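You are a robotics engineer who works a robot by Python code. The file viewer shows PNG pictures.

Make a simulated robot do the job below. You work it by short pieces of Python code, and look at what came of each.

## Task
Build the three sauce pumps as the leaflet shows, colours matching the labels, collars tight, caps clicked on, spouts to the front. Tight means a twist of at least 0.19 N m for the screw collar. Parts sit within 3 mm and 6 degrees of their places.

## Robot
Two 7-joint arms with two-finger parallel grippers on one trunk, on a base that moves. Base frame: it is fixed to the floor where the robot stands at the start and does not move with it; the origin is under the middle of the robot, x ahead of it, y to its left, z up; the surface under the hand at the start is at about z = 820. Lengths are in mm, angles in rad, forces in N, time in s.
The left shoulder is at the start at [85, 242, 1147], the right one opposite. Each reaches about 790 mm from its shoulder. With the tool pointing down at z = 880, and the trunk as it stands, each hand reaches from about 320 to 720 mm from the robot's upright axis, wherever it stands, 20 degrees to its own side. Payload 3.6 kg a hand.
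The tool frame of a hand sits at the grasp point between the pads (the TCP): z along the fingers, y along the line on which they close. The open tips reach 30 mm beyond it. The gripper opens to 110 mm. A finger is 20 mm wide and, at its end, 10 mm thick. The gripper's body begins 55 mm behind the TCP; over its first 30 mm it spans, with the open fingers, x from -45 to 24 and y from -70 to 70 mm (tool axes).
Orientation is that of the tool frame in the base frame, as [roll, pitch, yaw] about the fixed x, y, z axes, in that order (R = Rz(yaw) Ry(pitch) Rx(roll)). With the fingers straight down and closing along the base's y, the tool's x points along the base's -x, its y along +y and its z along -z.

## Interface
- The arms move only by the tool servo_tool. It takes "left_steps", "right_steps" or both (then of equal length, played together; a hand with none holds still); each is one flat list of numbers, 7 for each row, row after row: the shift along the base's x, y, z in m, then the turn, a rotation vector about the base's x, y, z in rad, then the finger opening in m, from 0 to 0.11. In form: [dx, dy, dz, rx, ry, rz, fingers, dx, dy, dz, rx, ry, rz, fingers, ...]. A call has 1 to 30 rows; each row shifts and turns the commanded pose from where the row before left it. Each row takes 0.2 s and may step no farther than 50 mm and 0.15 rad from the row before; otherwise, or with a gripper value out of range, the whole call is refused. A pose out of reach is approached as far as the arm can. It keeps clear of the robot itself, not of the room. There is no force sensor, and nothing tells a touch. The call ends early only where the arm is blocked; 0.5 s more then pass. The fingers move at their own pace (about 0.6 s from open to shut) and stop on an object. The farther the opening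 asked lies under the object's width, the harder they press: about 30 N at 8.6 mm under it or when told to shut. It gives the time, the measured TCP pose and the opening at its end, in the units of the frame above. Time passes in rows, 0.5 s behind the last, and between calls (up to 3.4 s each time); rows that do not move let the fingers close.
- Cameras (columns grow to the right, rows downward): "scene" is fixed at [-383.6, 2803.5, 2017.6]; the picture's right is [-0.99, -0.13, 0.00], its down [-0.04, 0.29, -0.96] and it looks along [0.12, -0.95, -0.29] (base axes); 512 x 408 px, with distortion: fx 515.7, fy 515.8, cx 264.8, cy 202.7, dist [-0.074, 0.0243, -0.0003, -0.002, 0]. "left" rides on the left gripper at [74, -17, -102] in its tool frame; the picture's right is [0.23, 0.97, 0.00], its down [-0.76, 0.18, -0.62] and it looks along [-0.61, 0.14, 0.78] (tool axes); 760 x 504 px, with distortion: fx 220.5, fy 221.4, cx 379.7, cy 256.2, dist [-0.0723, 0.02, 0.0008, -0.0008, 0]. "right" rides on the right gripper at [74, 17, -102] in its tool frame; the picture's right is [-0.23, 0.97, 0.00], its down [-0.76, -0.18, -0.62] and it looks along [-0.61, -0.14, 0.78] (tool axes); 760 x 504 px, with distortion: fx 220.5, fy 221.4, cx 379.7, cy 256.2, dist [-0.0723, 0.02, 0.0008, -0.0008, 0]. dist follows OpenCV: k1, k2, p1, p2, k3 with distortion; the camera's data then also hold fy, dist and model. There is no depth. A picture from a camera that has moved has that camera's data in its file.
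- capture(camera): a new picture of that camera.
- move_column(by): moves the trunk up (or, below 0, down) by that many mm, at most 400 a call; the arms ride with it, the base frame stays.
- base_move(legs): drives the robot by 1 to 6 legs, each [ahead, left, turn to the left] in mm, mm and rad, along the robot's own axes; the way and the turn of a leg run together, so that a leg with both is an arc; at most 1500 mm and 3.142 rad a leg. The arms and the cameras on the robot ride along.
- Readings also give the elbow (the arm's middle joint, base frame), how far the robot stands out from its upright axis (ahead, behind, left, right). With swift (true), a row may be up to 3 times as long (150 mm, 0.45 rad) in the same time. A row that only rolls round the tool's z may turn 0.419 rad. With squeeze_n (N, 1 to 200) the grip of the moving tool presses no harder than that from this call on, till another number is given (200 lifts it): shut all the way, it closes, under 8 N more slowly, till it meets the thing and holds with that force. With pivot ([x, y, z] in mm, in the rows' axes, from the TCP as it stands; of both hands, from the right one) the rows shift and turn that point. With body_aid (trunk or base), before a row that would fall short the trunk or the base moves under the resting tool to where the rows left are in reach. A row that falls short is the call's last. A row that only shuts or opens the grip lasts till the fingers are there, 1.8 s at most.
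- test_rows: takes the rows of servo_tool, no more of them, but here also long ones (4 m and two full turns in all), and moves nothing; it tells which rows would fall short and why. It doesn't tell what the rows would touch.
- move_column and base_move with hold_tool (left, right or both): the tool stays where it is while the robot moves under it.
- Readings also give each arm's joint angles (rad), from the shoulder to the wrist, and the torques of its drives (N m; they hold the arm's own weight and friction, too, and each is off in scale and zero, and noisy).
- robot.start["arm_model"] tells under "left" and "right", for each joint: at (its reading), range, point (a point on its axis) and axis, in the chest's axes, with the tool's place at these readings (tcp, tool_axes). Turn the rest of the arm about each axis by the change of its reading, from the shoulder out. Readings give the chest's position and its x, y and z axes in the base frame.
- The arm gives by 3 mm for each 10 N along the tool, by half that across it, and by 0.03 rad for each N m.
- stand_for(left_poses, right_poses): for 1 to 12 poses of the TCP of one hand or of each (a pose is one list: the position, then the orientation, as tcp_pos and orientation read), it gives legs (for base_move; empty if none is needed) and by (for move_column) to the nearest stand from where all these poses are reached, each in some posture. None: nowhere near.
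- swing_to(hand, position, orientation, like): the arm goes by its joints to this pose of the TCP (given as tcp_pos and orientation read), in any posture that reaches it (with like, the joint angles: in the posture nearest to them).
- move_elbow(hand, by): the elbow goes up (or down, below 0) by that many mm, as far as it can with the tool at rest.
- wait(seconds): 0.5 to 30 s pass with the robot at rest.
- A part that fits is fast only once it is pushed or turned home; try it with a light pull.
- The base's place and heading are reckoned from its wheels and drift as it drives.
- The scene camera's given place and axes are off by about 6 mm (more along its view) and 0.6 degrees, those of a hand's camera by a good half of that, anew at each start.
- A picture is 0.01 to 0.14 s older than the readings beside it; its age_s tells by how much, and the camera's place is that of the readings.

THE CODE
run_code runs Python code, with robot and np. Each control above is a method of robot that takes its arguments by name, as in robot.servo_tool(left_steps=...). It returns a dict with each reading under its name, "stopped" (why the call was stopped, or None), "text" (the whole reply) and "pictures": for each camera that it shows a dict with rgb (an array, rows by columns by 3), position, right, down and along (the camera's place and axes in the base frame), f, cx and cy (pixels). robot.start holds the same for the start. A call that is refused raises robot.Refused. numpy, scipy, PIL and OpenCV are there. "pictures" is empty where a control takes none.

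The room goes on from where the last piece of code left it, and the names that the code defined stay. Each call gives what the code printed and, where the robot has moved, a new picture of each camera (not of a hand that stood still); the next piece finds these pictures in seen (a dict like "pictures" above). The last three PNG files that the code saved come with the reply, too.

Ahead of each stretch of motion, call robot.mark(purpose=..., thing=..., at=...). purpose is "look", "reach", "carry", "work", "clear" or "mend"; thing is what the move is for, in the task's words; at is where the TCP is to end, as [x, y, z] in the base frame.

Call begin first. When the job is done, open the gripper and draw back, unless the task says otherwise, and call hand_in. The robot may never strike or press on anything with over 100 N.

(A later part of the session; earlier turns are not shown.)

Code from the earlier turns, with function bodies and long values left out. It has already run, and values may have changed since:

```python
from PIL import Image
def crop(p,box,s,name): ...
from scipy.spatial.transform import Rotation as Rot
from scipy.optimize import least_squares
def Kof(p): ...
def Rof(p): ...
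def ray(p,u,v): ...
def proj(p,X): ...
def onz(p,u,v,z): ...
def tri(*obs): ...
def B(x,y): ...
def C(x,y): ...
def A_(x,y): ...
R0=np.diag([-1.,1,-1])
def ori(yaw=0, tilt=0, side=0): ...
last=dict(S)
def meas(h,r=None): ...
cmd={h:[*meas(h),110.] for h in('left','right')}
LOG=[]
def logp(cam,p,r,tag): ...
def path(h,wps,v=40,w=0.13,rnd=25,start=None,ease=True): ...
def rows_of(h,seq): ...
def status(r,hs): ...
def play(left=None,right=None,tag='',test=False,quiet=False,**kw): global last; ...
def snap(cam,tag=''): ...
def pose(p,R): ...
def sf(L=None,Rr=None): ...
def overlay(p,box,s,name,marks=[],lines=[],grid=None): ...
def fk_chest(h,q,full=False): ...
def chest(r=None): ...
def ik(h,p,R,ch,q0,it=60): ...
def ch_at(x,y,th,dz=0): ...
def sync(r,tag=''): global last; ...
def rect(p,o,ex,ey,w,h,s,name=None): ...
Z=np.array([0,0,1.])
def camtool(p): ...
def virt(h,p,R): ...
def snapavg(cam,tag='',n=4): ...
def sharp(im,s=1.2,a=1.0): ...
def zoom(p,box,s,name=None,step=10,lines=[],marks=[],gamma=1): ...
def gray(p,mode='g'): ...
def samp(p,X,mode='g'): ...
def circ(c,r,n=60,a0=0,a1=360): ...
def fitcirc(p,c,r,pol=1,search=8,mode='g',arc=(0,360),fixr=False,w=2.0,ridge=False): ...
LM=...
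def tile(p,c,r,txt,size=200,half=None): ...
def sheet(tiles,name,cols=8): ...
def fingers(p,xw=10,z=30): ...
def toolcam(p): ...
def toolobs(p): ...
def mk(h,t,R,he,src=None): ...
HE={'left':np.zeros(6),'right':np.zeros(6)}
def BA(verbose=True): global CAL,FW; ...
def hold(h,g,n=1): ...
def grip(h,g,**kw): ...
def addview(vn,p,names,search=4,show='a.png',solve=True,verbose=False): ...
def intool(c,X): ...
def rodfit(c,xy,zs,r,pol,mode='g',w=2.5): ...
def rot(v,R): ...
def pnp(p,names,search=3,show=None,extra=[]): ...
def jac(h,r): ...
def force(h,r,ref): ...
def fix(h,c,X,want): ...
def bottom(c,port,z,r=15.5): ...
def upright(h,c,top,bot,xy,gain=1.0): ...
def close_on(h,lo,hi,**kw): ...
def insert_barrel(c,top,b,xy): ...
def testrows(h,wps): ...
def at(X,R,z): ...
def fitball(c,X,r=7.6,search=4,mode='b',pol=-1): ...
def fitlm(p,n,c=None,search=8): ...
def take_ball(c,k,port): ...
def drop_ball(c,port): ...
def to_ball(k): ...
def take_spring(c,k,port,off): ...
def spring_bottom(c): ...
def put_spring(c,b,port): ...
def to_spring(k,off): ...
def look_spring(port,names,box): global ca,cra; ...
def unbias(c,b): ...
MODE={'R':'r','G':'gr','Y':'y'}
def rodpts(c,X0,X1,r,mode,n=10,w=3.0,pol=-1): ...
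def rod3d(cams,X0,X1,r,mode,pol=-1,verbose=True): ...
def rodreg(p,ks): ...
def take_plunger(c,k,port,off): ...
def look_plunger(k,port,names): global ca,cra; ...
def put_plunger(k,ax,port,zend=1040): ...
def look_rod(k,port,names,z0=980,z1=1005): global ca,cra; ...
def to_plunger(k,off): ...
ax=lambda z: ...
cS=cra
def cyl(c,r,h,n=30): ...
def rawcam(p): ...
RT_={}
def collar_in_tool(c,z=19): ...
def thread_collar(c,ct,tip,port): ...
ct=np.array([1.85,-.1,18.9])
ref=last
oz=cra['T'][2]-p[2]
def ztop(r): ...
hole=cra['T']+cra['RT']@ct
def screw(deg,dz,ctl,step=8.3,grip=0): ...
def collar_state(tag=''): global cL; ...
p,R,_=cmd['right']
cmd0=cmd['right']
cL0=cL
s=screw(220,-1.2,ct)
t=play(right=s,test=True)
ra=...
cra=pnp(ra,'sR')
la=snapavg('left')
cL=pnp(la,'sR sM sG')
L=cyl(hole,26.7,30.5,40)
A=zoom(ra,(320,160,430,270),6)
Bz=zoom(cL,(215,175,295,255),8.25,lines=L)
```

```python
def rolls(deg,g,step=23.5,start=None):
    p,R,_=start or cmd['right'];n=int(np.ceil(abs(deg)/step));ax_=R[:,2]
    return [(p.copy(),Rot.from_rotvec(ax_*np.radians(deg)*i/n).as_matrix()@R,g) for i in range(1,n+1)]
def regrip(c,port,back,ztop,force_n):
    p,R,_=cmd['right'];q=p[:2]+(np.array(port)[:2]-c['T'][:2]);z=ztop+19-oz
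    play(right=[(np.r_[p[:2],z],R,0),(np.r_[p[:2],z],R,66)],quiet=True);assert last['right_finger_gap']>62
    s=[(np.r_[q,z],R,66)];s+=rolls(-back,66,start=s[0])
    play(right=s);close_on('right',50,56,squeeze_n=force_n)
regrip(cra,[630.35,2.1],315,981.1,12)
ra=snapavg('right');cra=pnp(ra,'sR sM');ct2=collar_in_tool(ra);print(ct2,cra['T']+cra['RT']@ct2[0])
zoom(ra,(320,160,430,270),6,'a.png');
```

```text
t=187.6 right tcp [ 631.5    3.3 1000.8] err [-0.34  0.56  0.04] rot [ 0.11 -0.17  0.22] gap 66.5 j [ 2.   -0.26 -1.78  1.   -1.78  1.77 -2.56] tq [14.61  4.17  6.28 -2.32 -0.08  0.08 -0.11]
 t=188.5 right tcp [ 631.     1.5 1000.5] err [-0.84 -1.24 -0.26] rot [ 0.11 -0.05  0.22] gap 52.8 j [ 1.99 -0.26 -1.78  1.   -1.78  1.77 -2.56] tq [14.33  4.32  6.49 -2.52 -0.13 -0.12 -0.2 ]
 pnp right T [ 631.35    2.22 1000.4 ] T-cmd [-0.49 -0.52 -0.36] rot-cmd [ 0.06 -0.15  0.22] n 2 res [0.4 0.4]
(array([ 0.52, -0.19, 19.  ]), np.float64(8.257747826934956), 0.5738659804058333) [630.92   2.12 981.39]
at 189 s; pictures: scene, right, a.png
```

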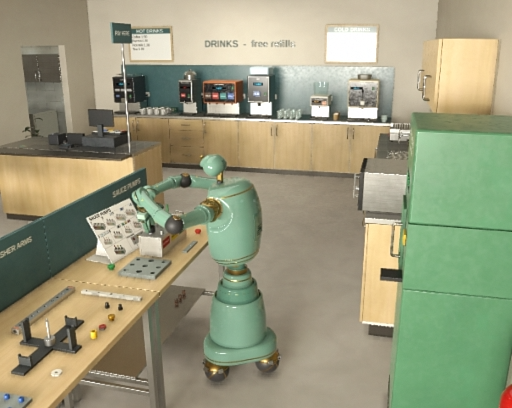

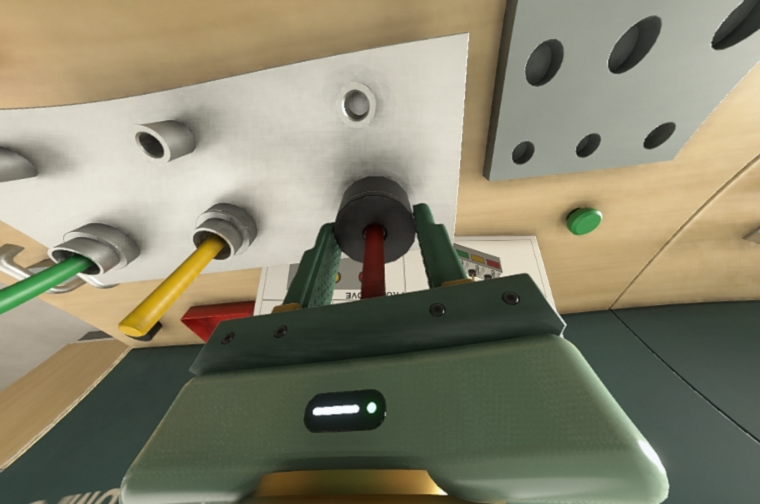

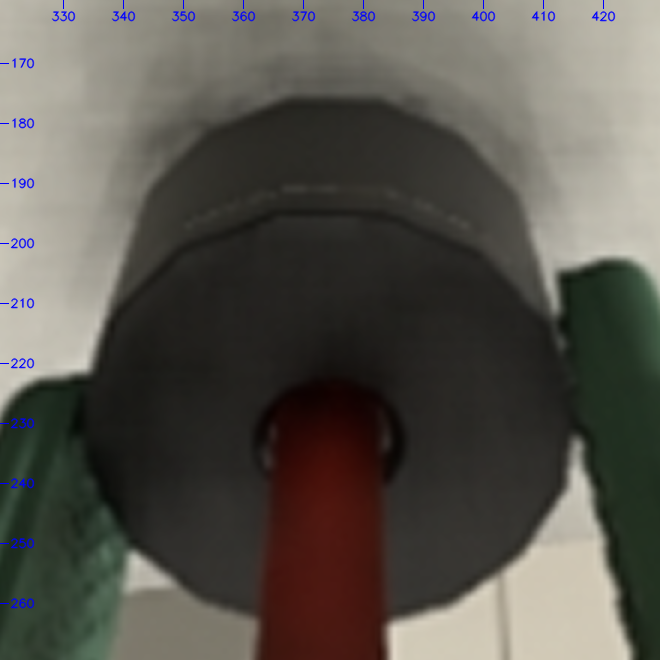

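```python
def facet(p,z=19):
    cc=mk('right',np.zeros(3),R0,HE['right'],p);a=np.radians(np.arange(122,238,1.5));dirs=np.stack([np.cos(a),np.sin(a),0*a],1)
    t=np.arange(23,31,.05);prof=samp(cc,np.array([0,0,-z-30.5])+dirs[:,None]*t[None,:,None]);g=prof[:,12:]-prof[:,:-12];rr=t[6:-6][g.argmax(1)]
    A=np.stack([a*0+1,np.cos(a),np.sin(a),np.cos(2*a),np.sin(2*a),np.cos(16*a),np.sin(16*a)],1);x=np.linalg.lstsq(A,rr,rcond=None)[0]
    return round(float(np.degrees(np.arctan2(x[6],x[5]))/16%22.5),1),round(float(np.hypot(x[5],x[6])),2)
ct=np.array([.4,-.1,19.]);ref=last;print('facet',facet(ra));tot=0
TQ0=-0.15
for k in range(6):
    play(right=screw(50,-.55,ct),quiet=True);tot+=50;print(tot,end='');ra=collar_state();print('   facet',facet(ra),'yaw lag',np.degrees(Rot.from_matrix(meas('right')[1]@cmd['right'][1].T).as_rotvec())[2].round(2))
    if last['right_joint torques'][6]-TQ0>0.2: break
zoom(ra,(320,160,430,270),6,'a.png');
```

```text
facet (19.8, 0.18)
50  top z 981.4 cmd-top 980.6 j7 -1.69 tq7 -0.13 F [ 1.02  3.16  1.23  0.07 -0.32 -0.07] gap 52.6
   facet (13.3, 0.19) yaw lag -0.14
100  top z 981.3 cmd-top 980.0 j7 -0.85 tq7 -0.10 F [ 4.1   2.66 -0.89 -0.12 -0.41 -0.09] gap 52.2
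   facet (11.7, 0.18) yaw lag 0.18
150  top z 980.7 cmd-top 979.5 j7 0.02 tq7 -0.09 F [ 0.44  0.55 -3.47 -0.63 -0.61 -0.1 ] gap 52.2
   facet (15.4, 0.22) yaw lag 0.1
200  top z 980.5 cmd-top 978.9 j7 0.85 tq7 -0.13 F [-1.21  3.38 -0.62 -0.51 -0.97 -0.06] gap 52.2
   facet (15.2, 0.2) yaw lag 0.08
250  top z 979.7 cmd-top 978.4 j7 1.69 tq7 -0.09 F [-1.36  3.66 -1.89 -0.68 -0.99 -0.1 ] gap 52.2
   facet (15.8, 0.2) yaw lag 0.18
300  top z 979.2 cmd-top 977.8 j7 2.52 tq7 -0.15 F [-4.97  2.61 -2.43 -0.51 -1.68 -0.05] gap 52.2
   facet (16.3, 0.13) yaw lag 0.22
at 199 s; pictures: scene, right, a.png
```

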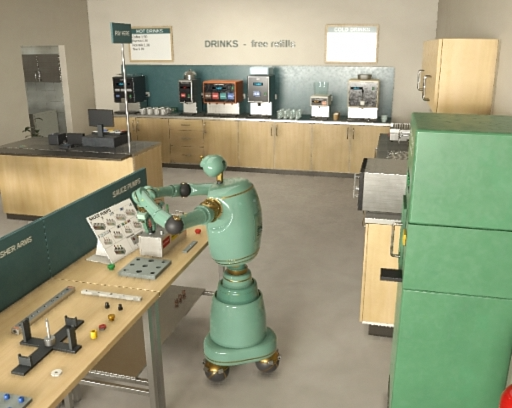

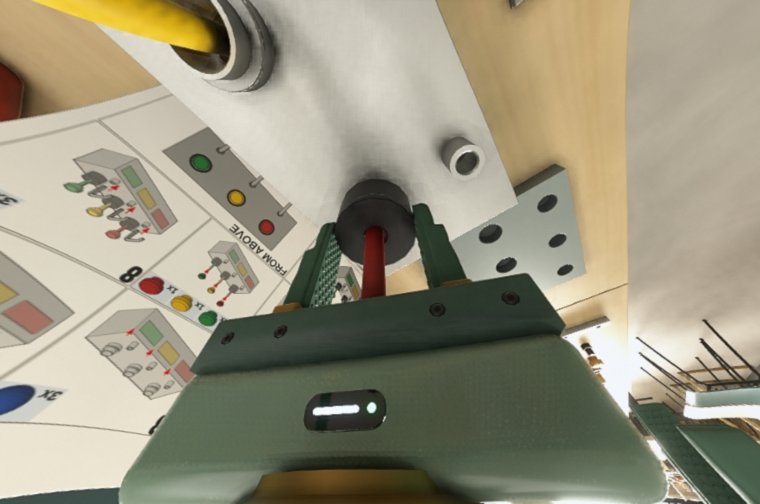

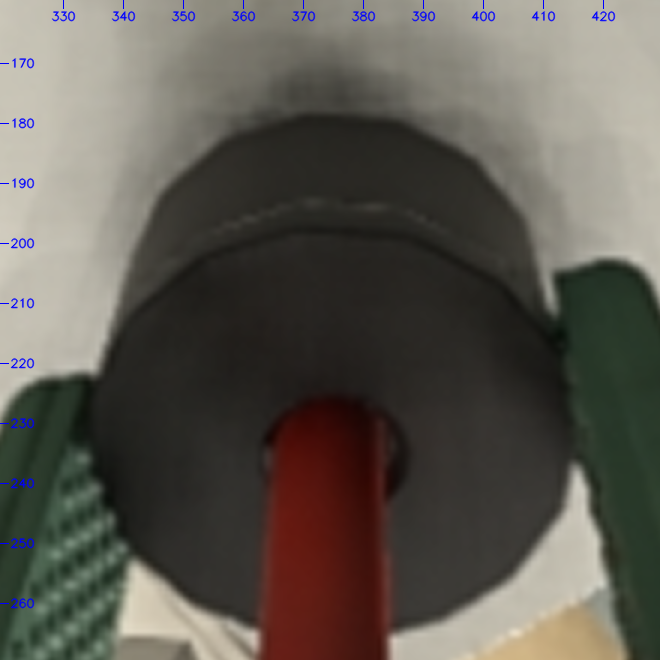

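```python
ser=[x for x in LOG if x['cam']=='right'][-7:]
def collar_pose(p):
    """height and offset of the collar's top in the tool, from its top outline (known size)"""
    cc=mk('right',np.zeros(3),R0,HE['right'],p);out=[]
    c0=np.array([-.4,0,-19.]);f=fitcirc(cc,c0,26.7,1,3,arc=(-65,65),fixr=True)
    a=np.radians(np.r_[np.arange(-65,-18,3),np.arange(18,66,3)]);E=[]
    def edge(c,a,pol,r0=26.7,w=2.5):
        dirs=np.stack([np.cos(a),np.sin(a),0*a],1);t=np.arange(r0-w,r0+w,.05);prof=samp(cc,c+dirs[:,None]*t[None,:,None]);g=pol*(prof[:,12:]-prof[:,:-12]);return proj(cc,c+dirs*t[6:-6][g.argmax(1)][:,None])
    far=edge(f[0],a,1);bot=fitcirc(cc,c0-[0,0,30.5],26.7,1,3,arc=(125,235),fixr=True);near=edge(bot[0],np.radians(np.arange(110,251,3)),1)
    def res(x):
        return np.r_[[np.linalg.norm(onz(cc,*uv,x[2])[:2]-x[:2])-26.75 for uv in far],[np.linalg.norm(onz(cc,*uv,x[2]-30.5)[:2]-x[:2])-26.75 for uv in near]]
    s=least_squares(res,c0,loss='soft_l1',f_scale=.3);return R0.T@s.x
tl=[]
for p in ser:
    cp=collar_pose(p);c=rawcam(p);print(cp,c['T']+c['RT']@cp,facet(p,cp[2]))
    cc=mk('right',np.zeros(3),R0,HE['right'],p);im=rect(cc,R0@cp+[34,34,0],[0,-1,0],[-1,0,0],68,78,5.5);tl.append((255*(im/255.)**.6).astype(np.uint8))
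sheet(tl,'a.png',4)
la=snapavg('left');cL=pnp(la,'sR sM sG');zoom(cL,(215,175,295,255),9,'b.png',lines=L);
```

```text
[ 1.61 -0.01 18.  ] [629.67   2.72 982.94] (19.6, 0.16)
[ 1.71  0.02 17.98] [631.03   2.38 982.41] (13.5, 0.23)
[ 0.15 -0.04 17.93] [630.18   2.38 982.34] (11.5, 0.13)
[-0.17 -0.   18.16] [630.07   1.94 981.53] (15.2, 0.22)
[-0.2  -0.03 18.03] [630.05   3.83 981.47] (15.0, 0.2)
[-0.38 -0.02 18.24] [629.82   4.21 980.42] (15.6, 0.19)
[-0.33 -0.16 18.15] [629.42   2.91 980.04] (16.0, 0.13)
 pnp left T [ 551.03  236.43 1083.95] T-cmd [ 1.03 -0.57 -1.05] rot-cmd [ 0.1  -0.03 -0.03] n 3 res [0.4 0.2 0.2]
at 199 s; pictures: a.png, b.png
```

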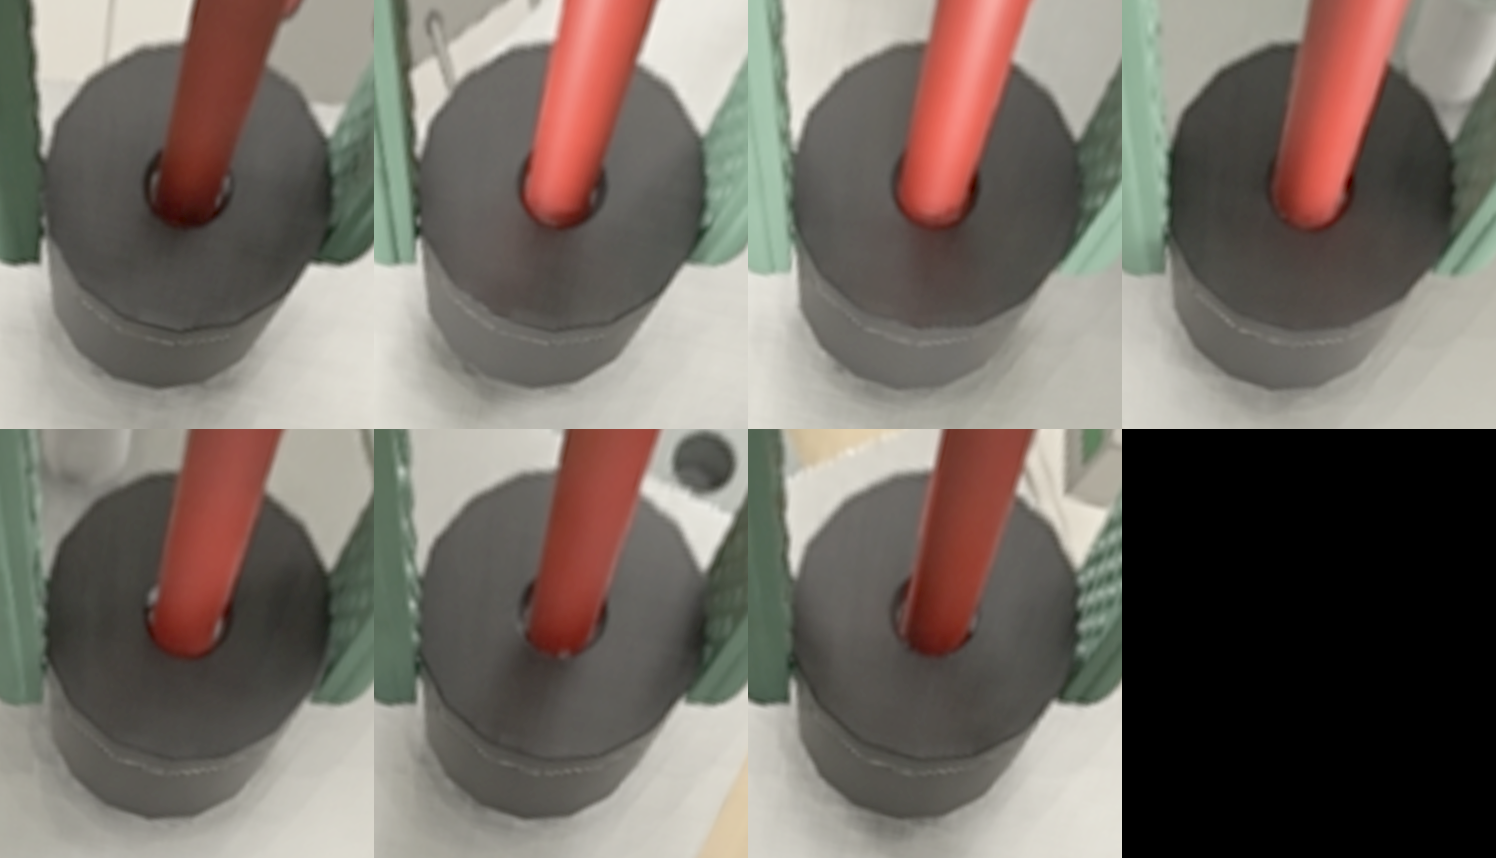

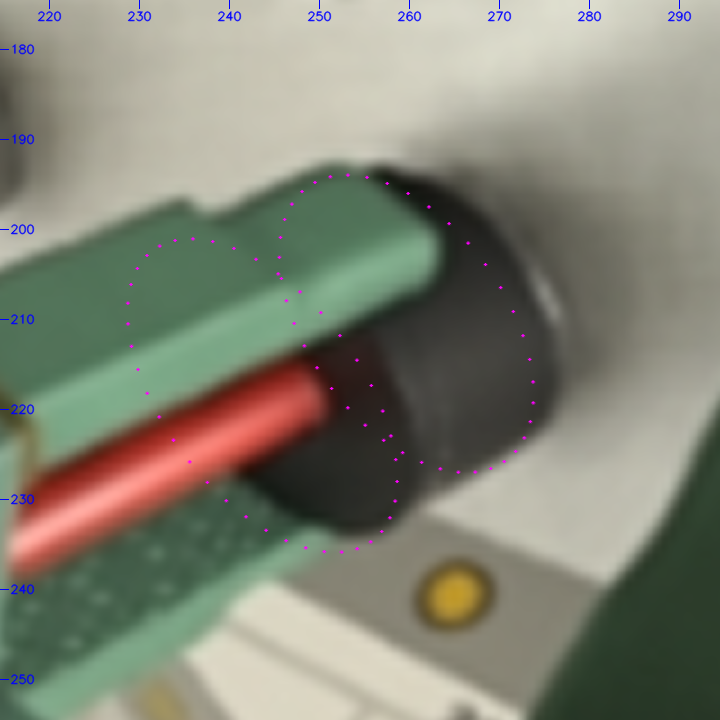

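```python
cra=pnp(ra,'sR');cp=collar_pose(ra);W=cra['T']+cra['RT']@cp;print(W)
regrip(cra,[630.3,2.4],300,W[2]-.9,15)
ra=snapavg('right');cra=pnp(ra,'sR sM');cp=collar_pose(ra);print(cp,cra['T']+cra['RT']@cp,facet(ra,cp[2]))
def turn_step(deg,dz):
    play(right=screw(deg,dz,ct),quiet=True);ra=snapavg('right');cp=collar_pose(ra);c=rawcam(ra);r=last
    lag=np.degrees(Rot.from_matrix(c['RT']@cmd['right'][1].T).as_rotvec())[2]
    print(f" j7 {r['right_joint angles'][6]:.2f} tq7 {r['right_joint torques'][6]:.2f} lag {lag:.2f} gap {r['right_finger_gap']} facet {facet(ra,cp[2])} in tool",cp,'top',(c['T']+c['RT']@cp)[2].round(1),'Fz',force('right',r,ref)[2].round(1));return ra,facet(ra,cp[2])[0]
ct=np.array([cp[0]*.5,0,19.]);ref=last;ph0=facet(ra,cp[2])[0];tot=0
for k in range(7):
    ra,ph=turn_step(33,-.33);tot+=33;d=(ph-ph0+11.25)%22.5-11.25;ph0=ph
    if last['right_joint torques'][6]-TQ0>0.18 or abs(d)>6: break
print(tot);zoom(ra,(320,160,430,270),6,'a.png');
```

```text
pnp right T [629.79   1.56 997.72] T-cmd [-1.77 -1.49  0.27] rot-cmd [-0.03  0.05  0.27] n 1 res [0.6]
[630.07   1.81 979.58]
 t=203.3 right tcp [632.    4.  998.4] err [-0.07  0.11  0.07] rot [-0.34 -0.12  0.22] gap 66.0 j [ 1.99 -0.27 -1.78  0.98 -1.78  1.77 -2.57] tq [13.46  4.07  6.13 -2.14 -0.07  0.04 -0.12]
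 t=204.2 right tcp [632.1   2.1 997.1] err [ 0.03 -1.79 -1.23] rot [-0.33 -0.    0.22] gap 51.7 j [ 1.99 -0.27 -1.78  0.99 -1.78  1.77 -2.57] tq [14.66  2.01  6.9  -1.93  0.55 -0.02 -0.13]
 pnp right T [632.49   2.26 996.73] T-cmd [ 0.42 -1.63 -1.61] rot-cmd [-0.27  0.02  0.28] n 2 res [0.4 0.3]
[ 2.56 -0.05 16.73] [629.91   2.25 980.  ] (7.8, 0.07)
 j7 -2.00 tq7 -0.10 lag 0.30 gap 51.7 facet (6.7, 0.18) in tool [ 2.57  0.06 16.86] top 981.1 Fz -0.1
 j7 -1.42 tq7 -0.19 lag 0.18 gap 51.7 facet (4.9, 0.16) in tool [ 2.71  0.05 16.69] top 980.7 Fz 0.6
 j7 -0.85 tq7 -0.12 lag 0.23 gap 51.7 facet (2.7, 0.21) in tool [ 2.56  0.01 16.89] top 979.6 Fz -1.8
 j7 -0.28 tq7 -0.13 lag 0.11 gap 51.7 facet (3.8, 0.25) in tool [ 2.47 -0.02 17.03] top 979.2 Fz -1.4
 j7 0.28 tq7 -0.09 lag 0.32 gap 51.7 facet (7.1, 0.11) in tool [ 2.45 -0.03 17.11] top 979.5 Fz -1.4
 j7 0.83 tq7 -0.09 lag 0.41 gap 51.7 facet (7.2, 0.11) in tool [ 2.43 -0.05 17.1 ] top 979.0 Fz -1.5
 j7 1.38 tq7 -0.16 lag 0.30 gap 51.7 facet (6.8, 0.12) in tool [ 2.36 -0.05 17.19] top 978.9 Fz -1.6
231
at 212 s; pictures: scene, right, a.png
```

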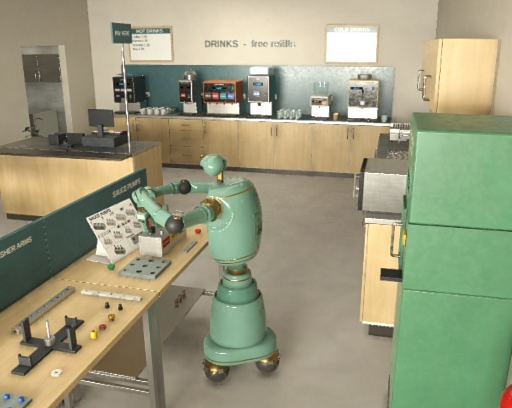

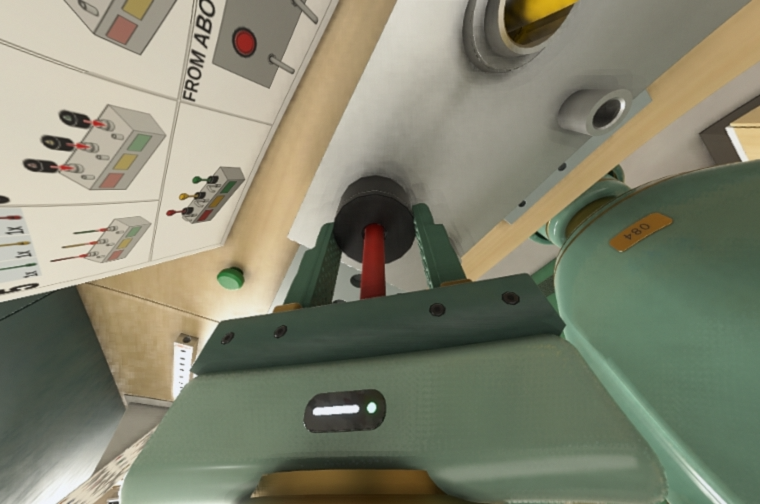

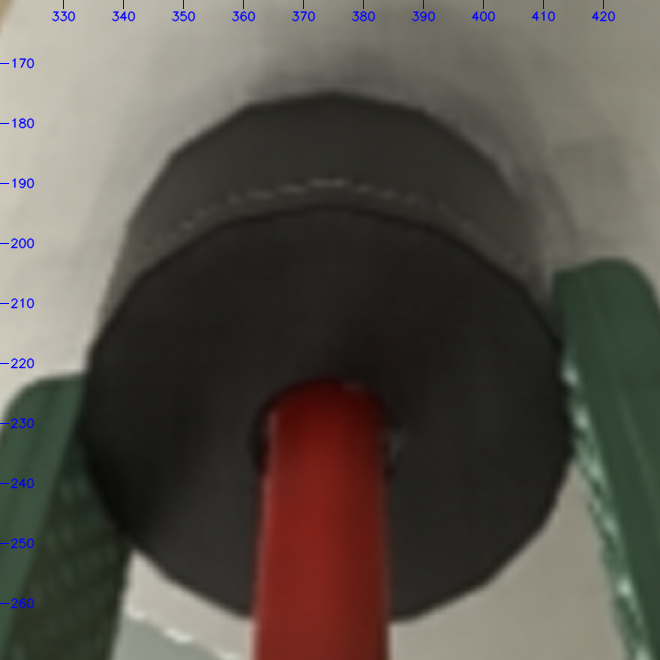

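```python
la=snapavg('left',n=8);sl=[x for x in LOG if x['cam']=='left'][-5:]
tl=[]
def collar_z(c,xy,arc=(75,150)):
    a=np.radians(np.arange(arc[0],arc[1],3));dirs=np.stack([np.cos(a),np.sin(a),0*a],1);zs=np.arange(938,962,.05)
    prof=samp(c,np.r_[xy[:2],0]+26.7*dirs[:,None]+zs[None,:,None]*Z);prof=np.log(prof+10);g=prof[:,:-20]-prof[:,20:];zz=zs[10:-10][g.argmax(1)];return np.median(zz).round(2),zz.std().round(2)
for p in sl:
    c=pnp(p,'sR sM sG');print('   bottom z',collar_z(c,LM['pR']),collar_z(c,LM['pR'],(45,90)))
    tl.append(zoom(c,(235,185,290,240),9,lines=[circ(np.r_[LM['pR'][:2],954],26.7,40),circ(np.r_[LM['pR'][:2],938],21,30)],gamma=.7))
sheet(tl,'a.png',3)
```

```text
pnp left T [ 549.97  236.94 1084.79] T-cmd [-0.03 -0.06 -0.21] rot-cmd [ 0.16 -0.03  0.04] n 3 res [0.4 0.1 0.1]
   bottom z (np.float64(952.7), np.float64(0.26)) (np.float64(952.95), np.float64(0.84))
 pnp left T [ 550.27  236.63 1084.84] T-cmd [ 0.27 -0.37 -0.16] rot-cmd [ 0.19 -0.03  0.04] n 3 res [0.5 0.2 0.1]
   bottom z (np.float64(952.0), np.float64(0.24)) (np.float64(952.0), np.float64(1.12))
 pnp left T [ 550.94  236.34 1083.72] T-cmd [ 0.94 -0.66 -1.28] rot-cmd [ 0.09 -0.04 -0.03] n 3 res [0.4 0.2 0.3]
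   bottom z (np.float64(950.75), np.float64(0.36)) (np.float64(951.5), np.float64(0.8))
 pnp left T [ 551.03  236.43 1083.95] T-cmd [ 1.03 -0.57 -1.05] rot-cmd [ 0.1  -0.03 -0.03] n 3 res [0.4 0.2 0.2]
   bottom z (np.float64(948.6), np.float64(0.29)) (np.float64(948.95), np.float64(2.68))
 pnp left T [ 550.82  236.9  1083.97] T-cmd [ 0.82 -0.1  -1.03] rot-cmd [ 0.13 -0.05  0.04] n 3 res [0.3 0.3 0. ]
   bottom z (np.float64(946.05), np.float64(1.34)) (np.float64(947.7), np.float64(4.45))
at 212 s; pictures: a.png
```

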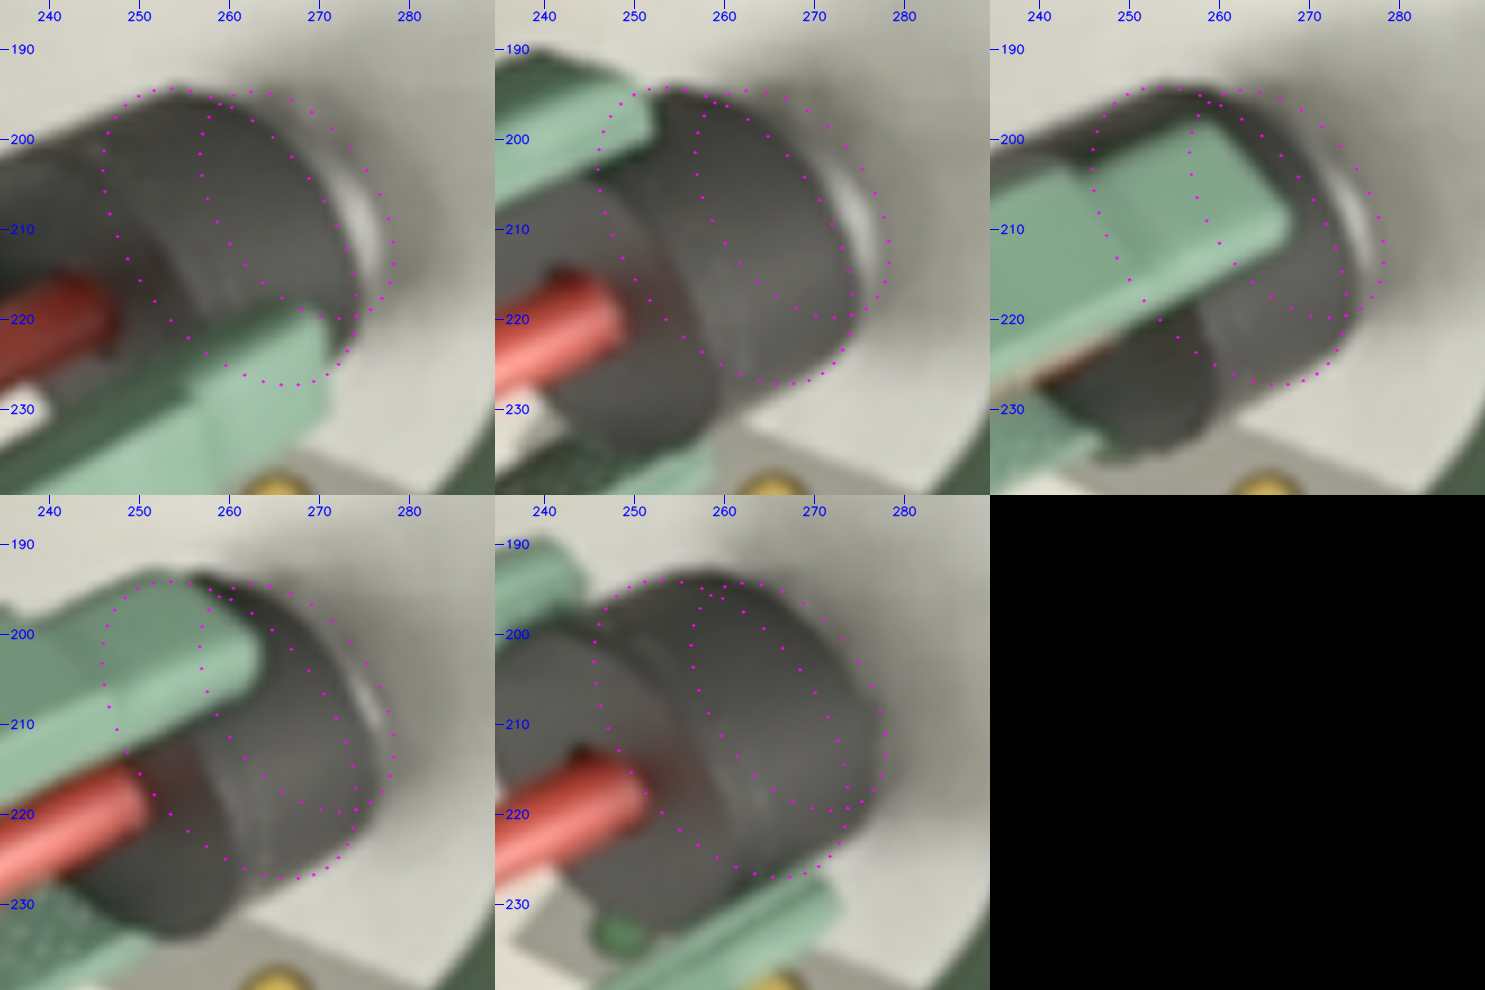

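```python
def stroke(steps,ph0):
    tot=0
    for a in steps:
        ra,ph=turn_step(a,-a*2.5/360);tot+=a;d=(ph-ph0+11.25)%22.5-11.25;ph0=ph
        if last['right_joint torques'][6]-TQ0>0.18 or abs(d)>7: return tot,True,ra
    return tot,False,ra
tot,tight,ra=stroke([34,50],ph0);print(tot,tight)
if not tight:
    cra=pnp(ra,'sR');cp=collar_pose(ra);W=cra['T']+cra['RT']@cp;print(W)
    oz=cra['T'][2]-cmd['right'][0][2]
    regrip(cra,[630.0,2.3],320,W[2]-.6,15)
    ra=snapavg('right');cra=pnp(ra,'sR sM');cp=collar_pose(ra);print(cp,cra['T']+cra['RT']@cp,facet(ra,cp[2]))
    ct=np.array([cp[0]-.5,0,19.]);ref=last
    tot,tight,ra=stroke([56,56,56,56,56,34],facet(ra,cp[2])[0]);print(tot,tight)
la=snapavg('left');cL=pnp(la,'sR sM sG');print('   bottom z',collar_z(cL,LM['pR']))
zoom(ra,(320,160,430,270),6,'a.png');
```

```text
j7 1.94 tq7 -0.19 lag 0.26 gap 51.7 facet (6.7, 0.13) in tool [ 2.31 -0.07 17.09] top 978.8 Fz -2.0
 j7 2.75 tq7 -0.05 lag 0.39 gap 51.7 facet (7.5, 0.13) in tool [ 2.26 -0.2  17.15] top 978.4 Fz -2.6
84 False
 pnp right T [631.83   3.28 995.28] T-cmd [ 0.11 -1.53 -0.16] rot-cmd [0.04 0.   0.41] n 1 res [0.4]
[630.28   1.61 978.13]
 t=219.8 right tcp [629.3   3.4 996.3] err [-0.59 -0.43 -0.39] rot [-0.12 -0.12  0.33] gap 65.7 j [ 2.   -0.27 -1.79  1.   -1.76  1.76 -2.64] tq [13.5   3.65  5.97 -1.92 -0.05  0.05 -0.11]
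 t=220.7 right tcp [629.2   2.7 998. ] err [-0.69 -1.13  1.31] rot [-0.24 -0.13  0.44] gap 53.3 j [ 2.   -0.27 -1.8   1.   -1.76  1.76 -2.64] tq [12.85  2.77  6.7  -1.77  0.52  0.1  -0.2 ]
 pnp right T [629.82   2.37 996.43] T-cmd [-0.07 -1.46 -0.26] rot-cmd [-0.19 -0.18  0.4 ] n 2 res [0.6 0.9]
[-0.16 -0.03 18.24] [629.98   2.32 978.18] (2.3, 0.21)
 j7 -1.68 tq7 -0.11 lag 0.18 gap 53.3 facet (7.4, 0.22) in tool [-0.05  0.07 18.11] top 978.7 Fz -0.3
 j7 -0.71 tq7 -0.11 lag -0.01 gap 53.3 facet (4.8, 0.34) in tool [-0.35  0.01 18.36] top 977.4 Fz 0.6
 j7 0.25 tq7 0.06 lag 0.39 gap 52.7 facet (17.9, 0.19) in tool [-2.54 -0.02 18.06] top 977.0 Fz 0.4
168 True
 pnp left T [ 551.67  236.66 1084.43] T-cmd [ 1.67 -0.34 -0.57] rot-cmd [0.22 0.02 0.03] n 3 res [0.8 0.5 0.2]
   bottom z (np.float64(944.7), np.float64(0.82))
at 226 s; pictures: scene, right, a.png
```

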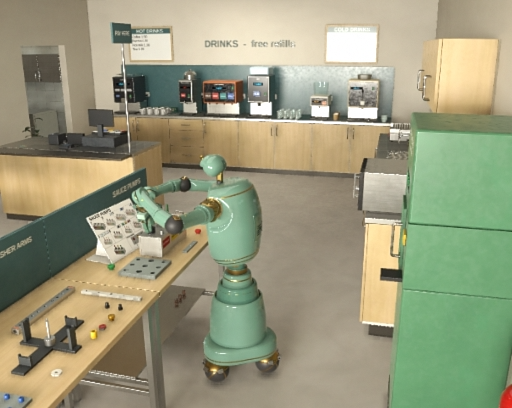

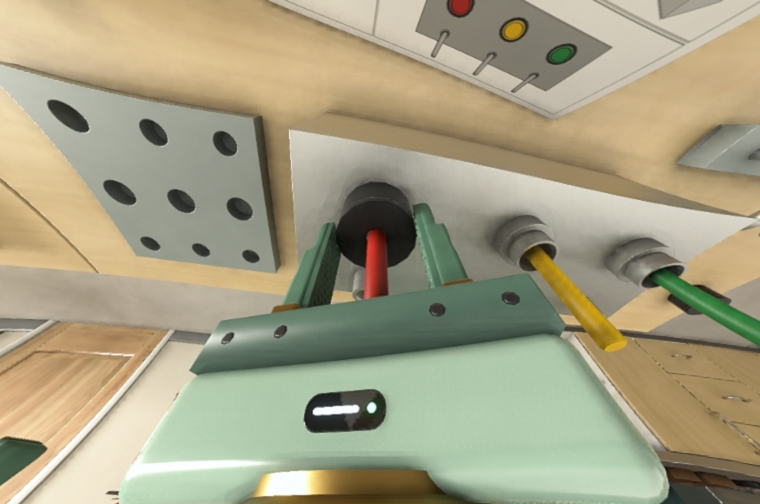

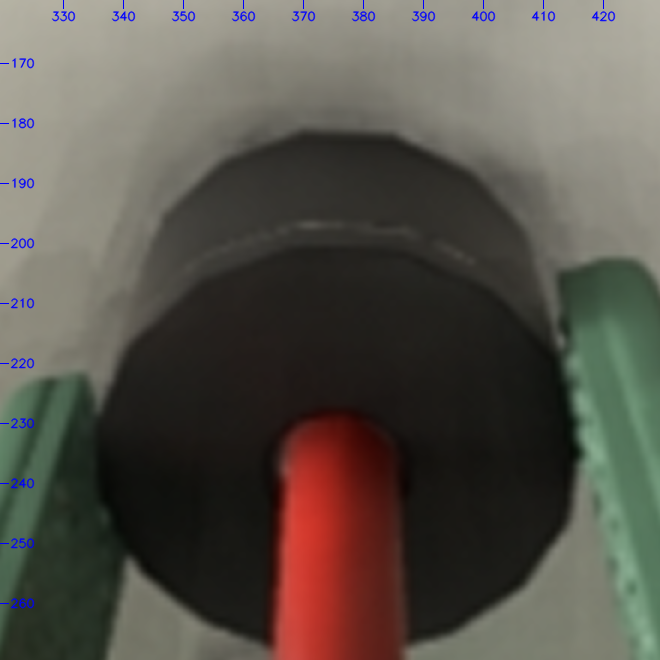

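```python
def world_phase(p):
    cp=collar_pose(p);ph=facet(p,cp[2])[0];c=rawcam(p);Rw=c['RT']@R0.T;yaw=np.degrees(np.arctan2(Rw[1,0],Rw[0,0]));return round((ph+yaw)%22.5,1)
print('world phase',world_phase(ra))
ct=np.array([-2.3,0,19.])
r=play(right=screw(12,0,ct,step=4),squeeze_n=28)
ra=snapavg('right');cp=collar_pose(ra);print(cp,facet(ra,cp[2]),'world phase',world_phase(ra),'tq7',r['right_joint torques'][6])
```

```text
world phase 11.0
 t=227.2 right tcp [630.1   2.6 996.4] err [-1.16 -0.96  0.88] rot [0.   0.06 1.84] gap 52.9 j [ 1.88 -0.25 -1.62  1.   -2.04  1.91  0.43] tq [13.2   2.31  5.93 -1.49  0.11  0.63  0.77]
[-1.28 -0.2  17.85] (5.8, 0.2) world phase 10.8 tq7 0.77
at 227 s; pictures: scene, right
```

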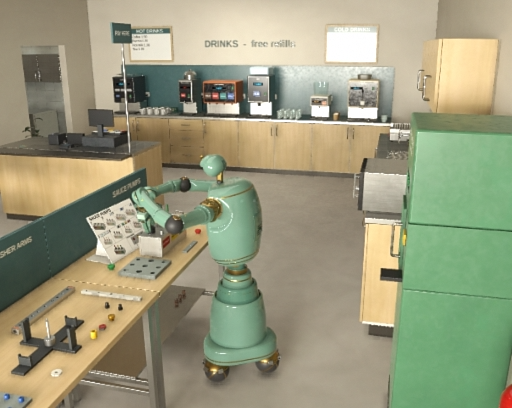

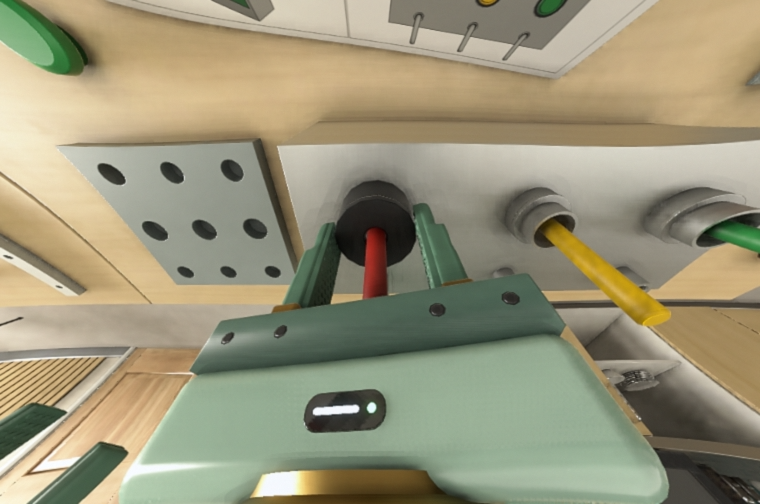

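```python
def yaw_of(R):
    Rw=R@R0.T;return np.degrees(np.arctan2(Rw[1,0],Rw[0,0]))
robot.mark(purpose='clear',thing='screw collar',at=list(cmd['right'][0]+[0,0,110]))
play(right=hold('right',72));assert last['right_finger_gap']>65
p,R,_=cmd['right'];print(yaw_of(R));y0=yaw_of(R);y0=y0-360 if y0>0 else y0
Y1=ori(-62);gp=LM['c1']+[0,0,19.8]
s=path('right',[(np.r_[p[:2],1120],ori(y0+15),74),([520,-300,1110],ori((y0-62)/2),74),(gp+[10,40,130],Y1,74),(gp+[0,0,28],Y1,74)],v=46,rnd=24)
t=play(right=s,test=True);assert 'every row' in t['text']
robot.mark(purpose='reach',thing='second screw collar',at=list(gp+[0,0,28]))
play(right=s)
ra=snapavg('right','above c1');cra=rawcam(ra);f=fitcirc(cra,np.r_[LM['c1'][:2],850.8],8.1,1,4);g=fitcirc(cra,f[0],26.7,1,0,arc=(-140,20));print(f,g,intool(cra,f[0]))
la=snapavg('left');cL=pnp(la,'sR sM sG');zoom(cL,(60,140,300,270),6,'a.png');
```

```text
t=227.7 right tcp [631.4   3.8 995.2] err [ 0.14  0.24 -0.32] rot [0.06 0.12 0.47] gap 71.5 j [ 1.88 -0.25 -1.62  1.   -2.05  1.91  0.45] tq [13.95  2.24  6.43 -1.49 -0.14  0.17 -0.14]
-176.79985690016997
every row is in reach
 t=232.4 right tcp [ 420.9 -634.6  897.2] err [-1.65 -0.9  -0.6 ] rot [ 0.09 -0.05  0.26] gap 74.0 j [ 2.15  1.7  -2.11  1.86 -2.19  1.74 -2.53] tq [ 3.55 -2.85  7.67  0.81 -0.03  0.15 -0.14]
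(array([ 422.82, -634.29,  850.8 ]), np.float64(8.210604787191649), 0.12327304598493773) (array([ 422.66, -633.93,  850.8 ]), np.float64(26.860589606444105), 0.18788917471596583) [ 0.16  1.54 46.18]
 pnp left T [ 551.18  236.68 1084.23] T-cmd [ 1.18 -0.32 -0.77] rot-cmd [0.15 0.02 0.03] n 3 res [0.3 0.3 0.2]
at 232 s; pictures: scene, right, a.png
```

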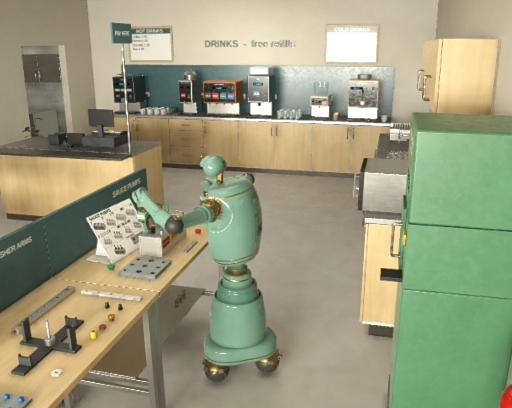

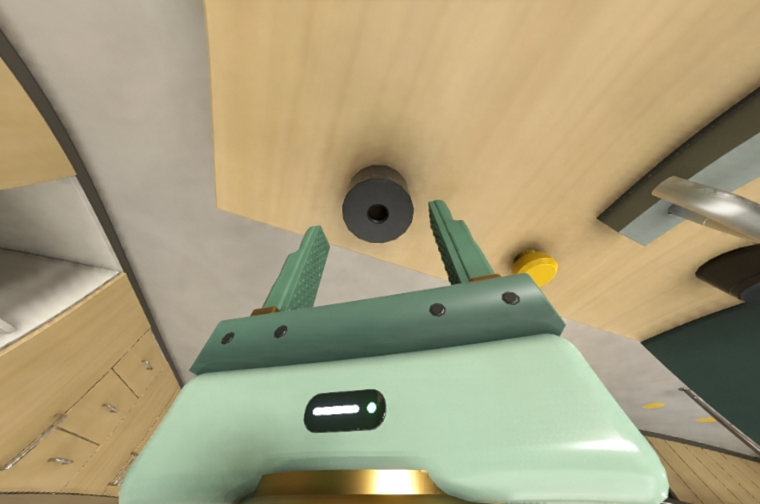

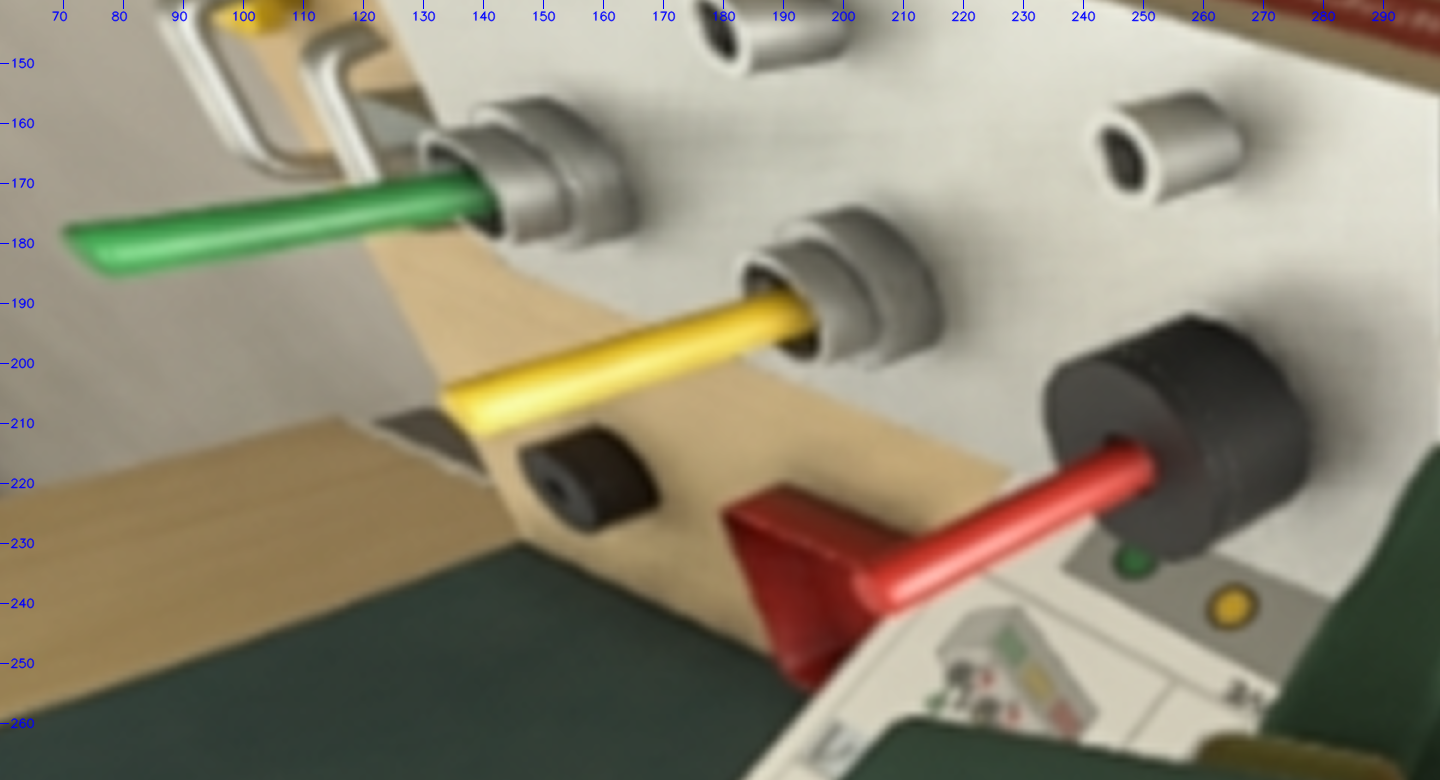

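```python
cv=pnp([x for x in LOG if x['tag']=='collar over R'][0],'sR sM sG')
for k,port in(('Y','tM'),('G','tG')): RT_[k]=rod3d([cL,cS,cv],LM[port]+[0,0,25],LM[port]+[0,0,62],5.5,MODE[k])
tip=lambda k:RT_[k][0]+(RT_[k][1]-RT_[k][0])*(1043.5-RT_[k][0][2])/37
print(tip('Y'),tip('G'))
tp=fix('right',cra,f[0],[-.6,0,19])
play(right=path('right',[(tp,None,68)],v=14),quiet=True);close_on('right',50,56,squeeze_n=15)
p=cmd['right'][0];tp=np.r_[tip('Y')[:2],1104]-[-.5,-.5,-.5]
robot.mark(purpose='carry',thing='second screw collar',at=list(tp))
YC=ori(0)
s=path('right',[(p+[10,20,170],Y1,0),([520,-300,1122],ori(-30),0),(tp+[-15,-20,16],YC,0),(tp,YC,0)],v=42,rnd=30)
t=play(right=s,test=True);assert 'every row' in t['text']
play(right=s)
ra=snapavg('right','collar over M');cra=pnp(ra,'sR sM sG');la=snapavg('left');cL=pnp(la,'sR sM sG');cp=collar_pose(ra);print(cp,collar_in_tool(ra,cp[2]+.5))
hole=cra['T']+cra['RT']@collar_in_tool(ra,cp[2]+.5)[0];print(hole)
L=cyl(hole,26.7,30.5,40)+[circ(hole,8.1,16),circ(tip('Y'),5.5,12)]
A=zoom(cra,(320,160,430,275),7,lines=L);Bz=zoom(cL,(50,160,160,275),7,lines=L);Image.fromarray(np.hstack([A,Bz])).save('a.png')
```

```text
pnp right T [ 631.06    2.95 1111.48] T-cmd [-0.44 -0.45 -0.52] rot-cmd [ 0.01  0.2  -0.13] n 3 res [0.3 0.4 0.2]
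 rod [ 615.9  -122.62  996.32] [ 615.73 -122.39 1033.32] r [np.float64(5.72), np.float64(5.52), np.float64(5.45)] rms 0.05 29
 rod [ 600.23 -244.88  996.32] [ 599.97 -244.9  1033.32] r [np.float64(5.37), np.float64(5.77), np.float64(5.6)] rms 0.1 30
[ 615.68 -122.33 1043.5 ] [ 599.9 -244.9 1043.5]
 t=234.9 right tcp [ 423.3 -633.8  869.7] err [-0.22 -1.55 -0.92] rot [0.18 0.39 0.2 ] gap 52.3 j [ 2.1   1.66 -2.16  1.84 -2.15  1.61 -2.46] tq [ 5.09 -2.6   7.83  0.53  0.04  0.13 -0.21]
every row is in reach
 t=239.2 right tcp [ 614.6 -122.2 1103.3] err [-1.58 -0.37 -1.2 ] rot [-0.32 -0.29  0.09] gap 52.3 j [ 2.14  0.15 -1.62  1.38 -1.88  2.03 -2.7 ] tq [13.96  3.52  7.22 -2.81  0.08  0.02 -0.18]
 pnp right T [ 615.21 -121.91 1103.24] T-cmd [-0.97 -0.08 -1.26] rot-cmd [-0.32 -0.23  0.09] n 3 res [0.6 0.2 0.4]
 pnp left T [ 551.44  236.82 1084.02] T-cmd [ 1.44 -0.18 -0.98] rot-cmd [0.19 0.01 0.04] n 3 res [0.2 0.5 0.2]
[-0.6  -0.   18.65] (array([-0.83, -0.35, 19.15]), np.float64(8.429670698542678), 0.4800419290808992)
[ 616.11 -122.37 1084.09]
at 239 s; pictures: scene, right, a.png
```

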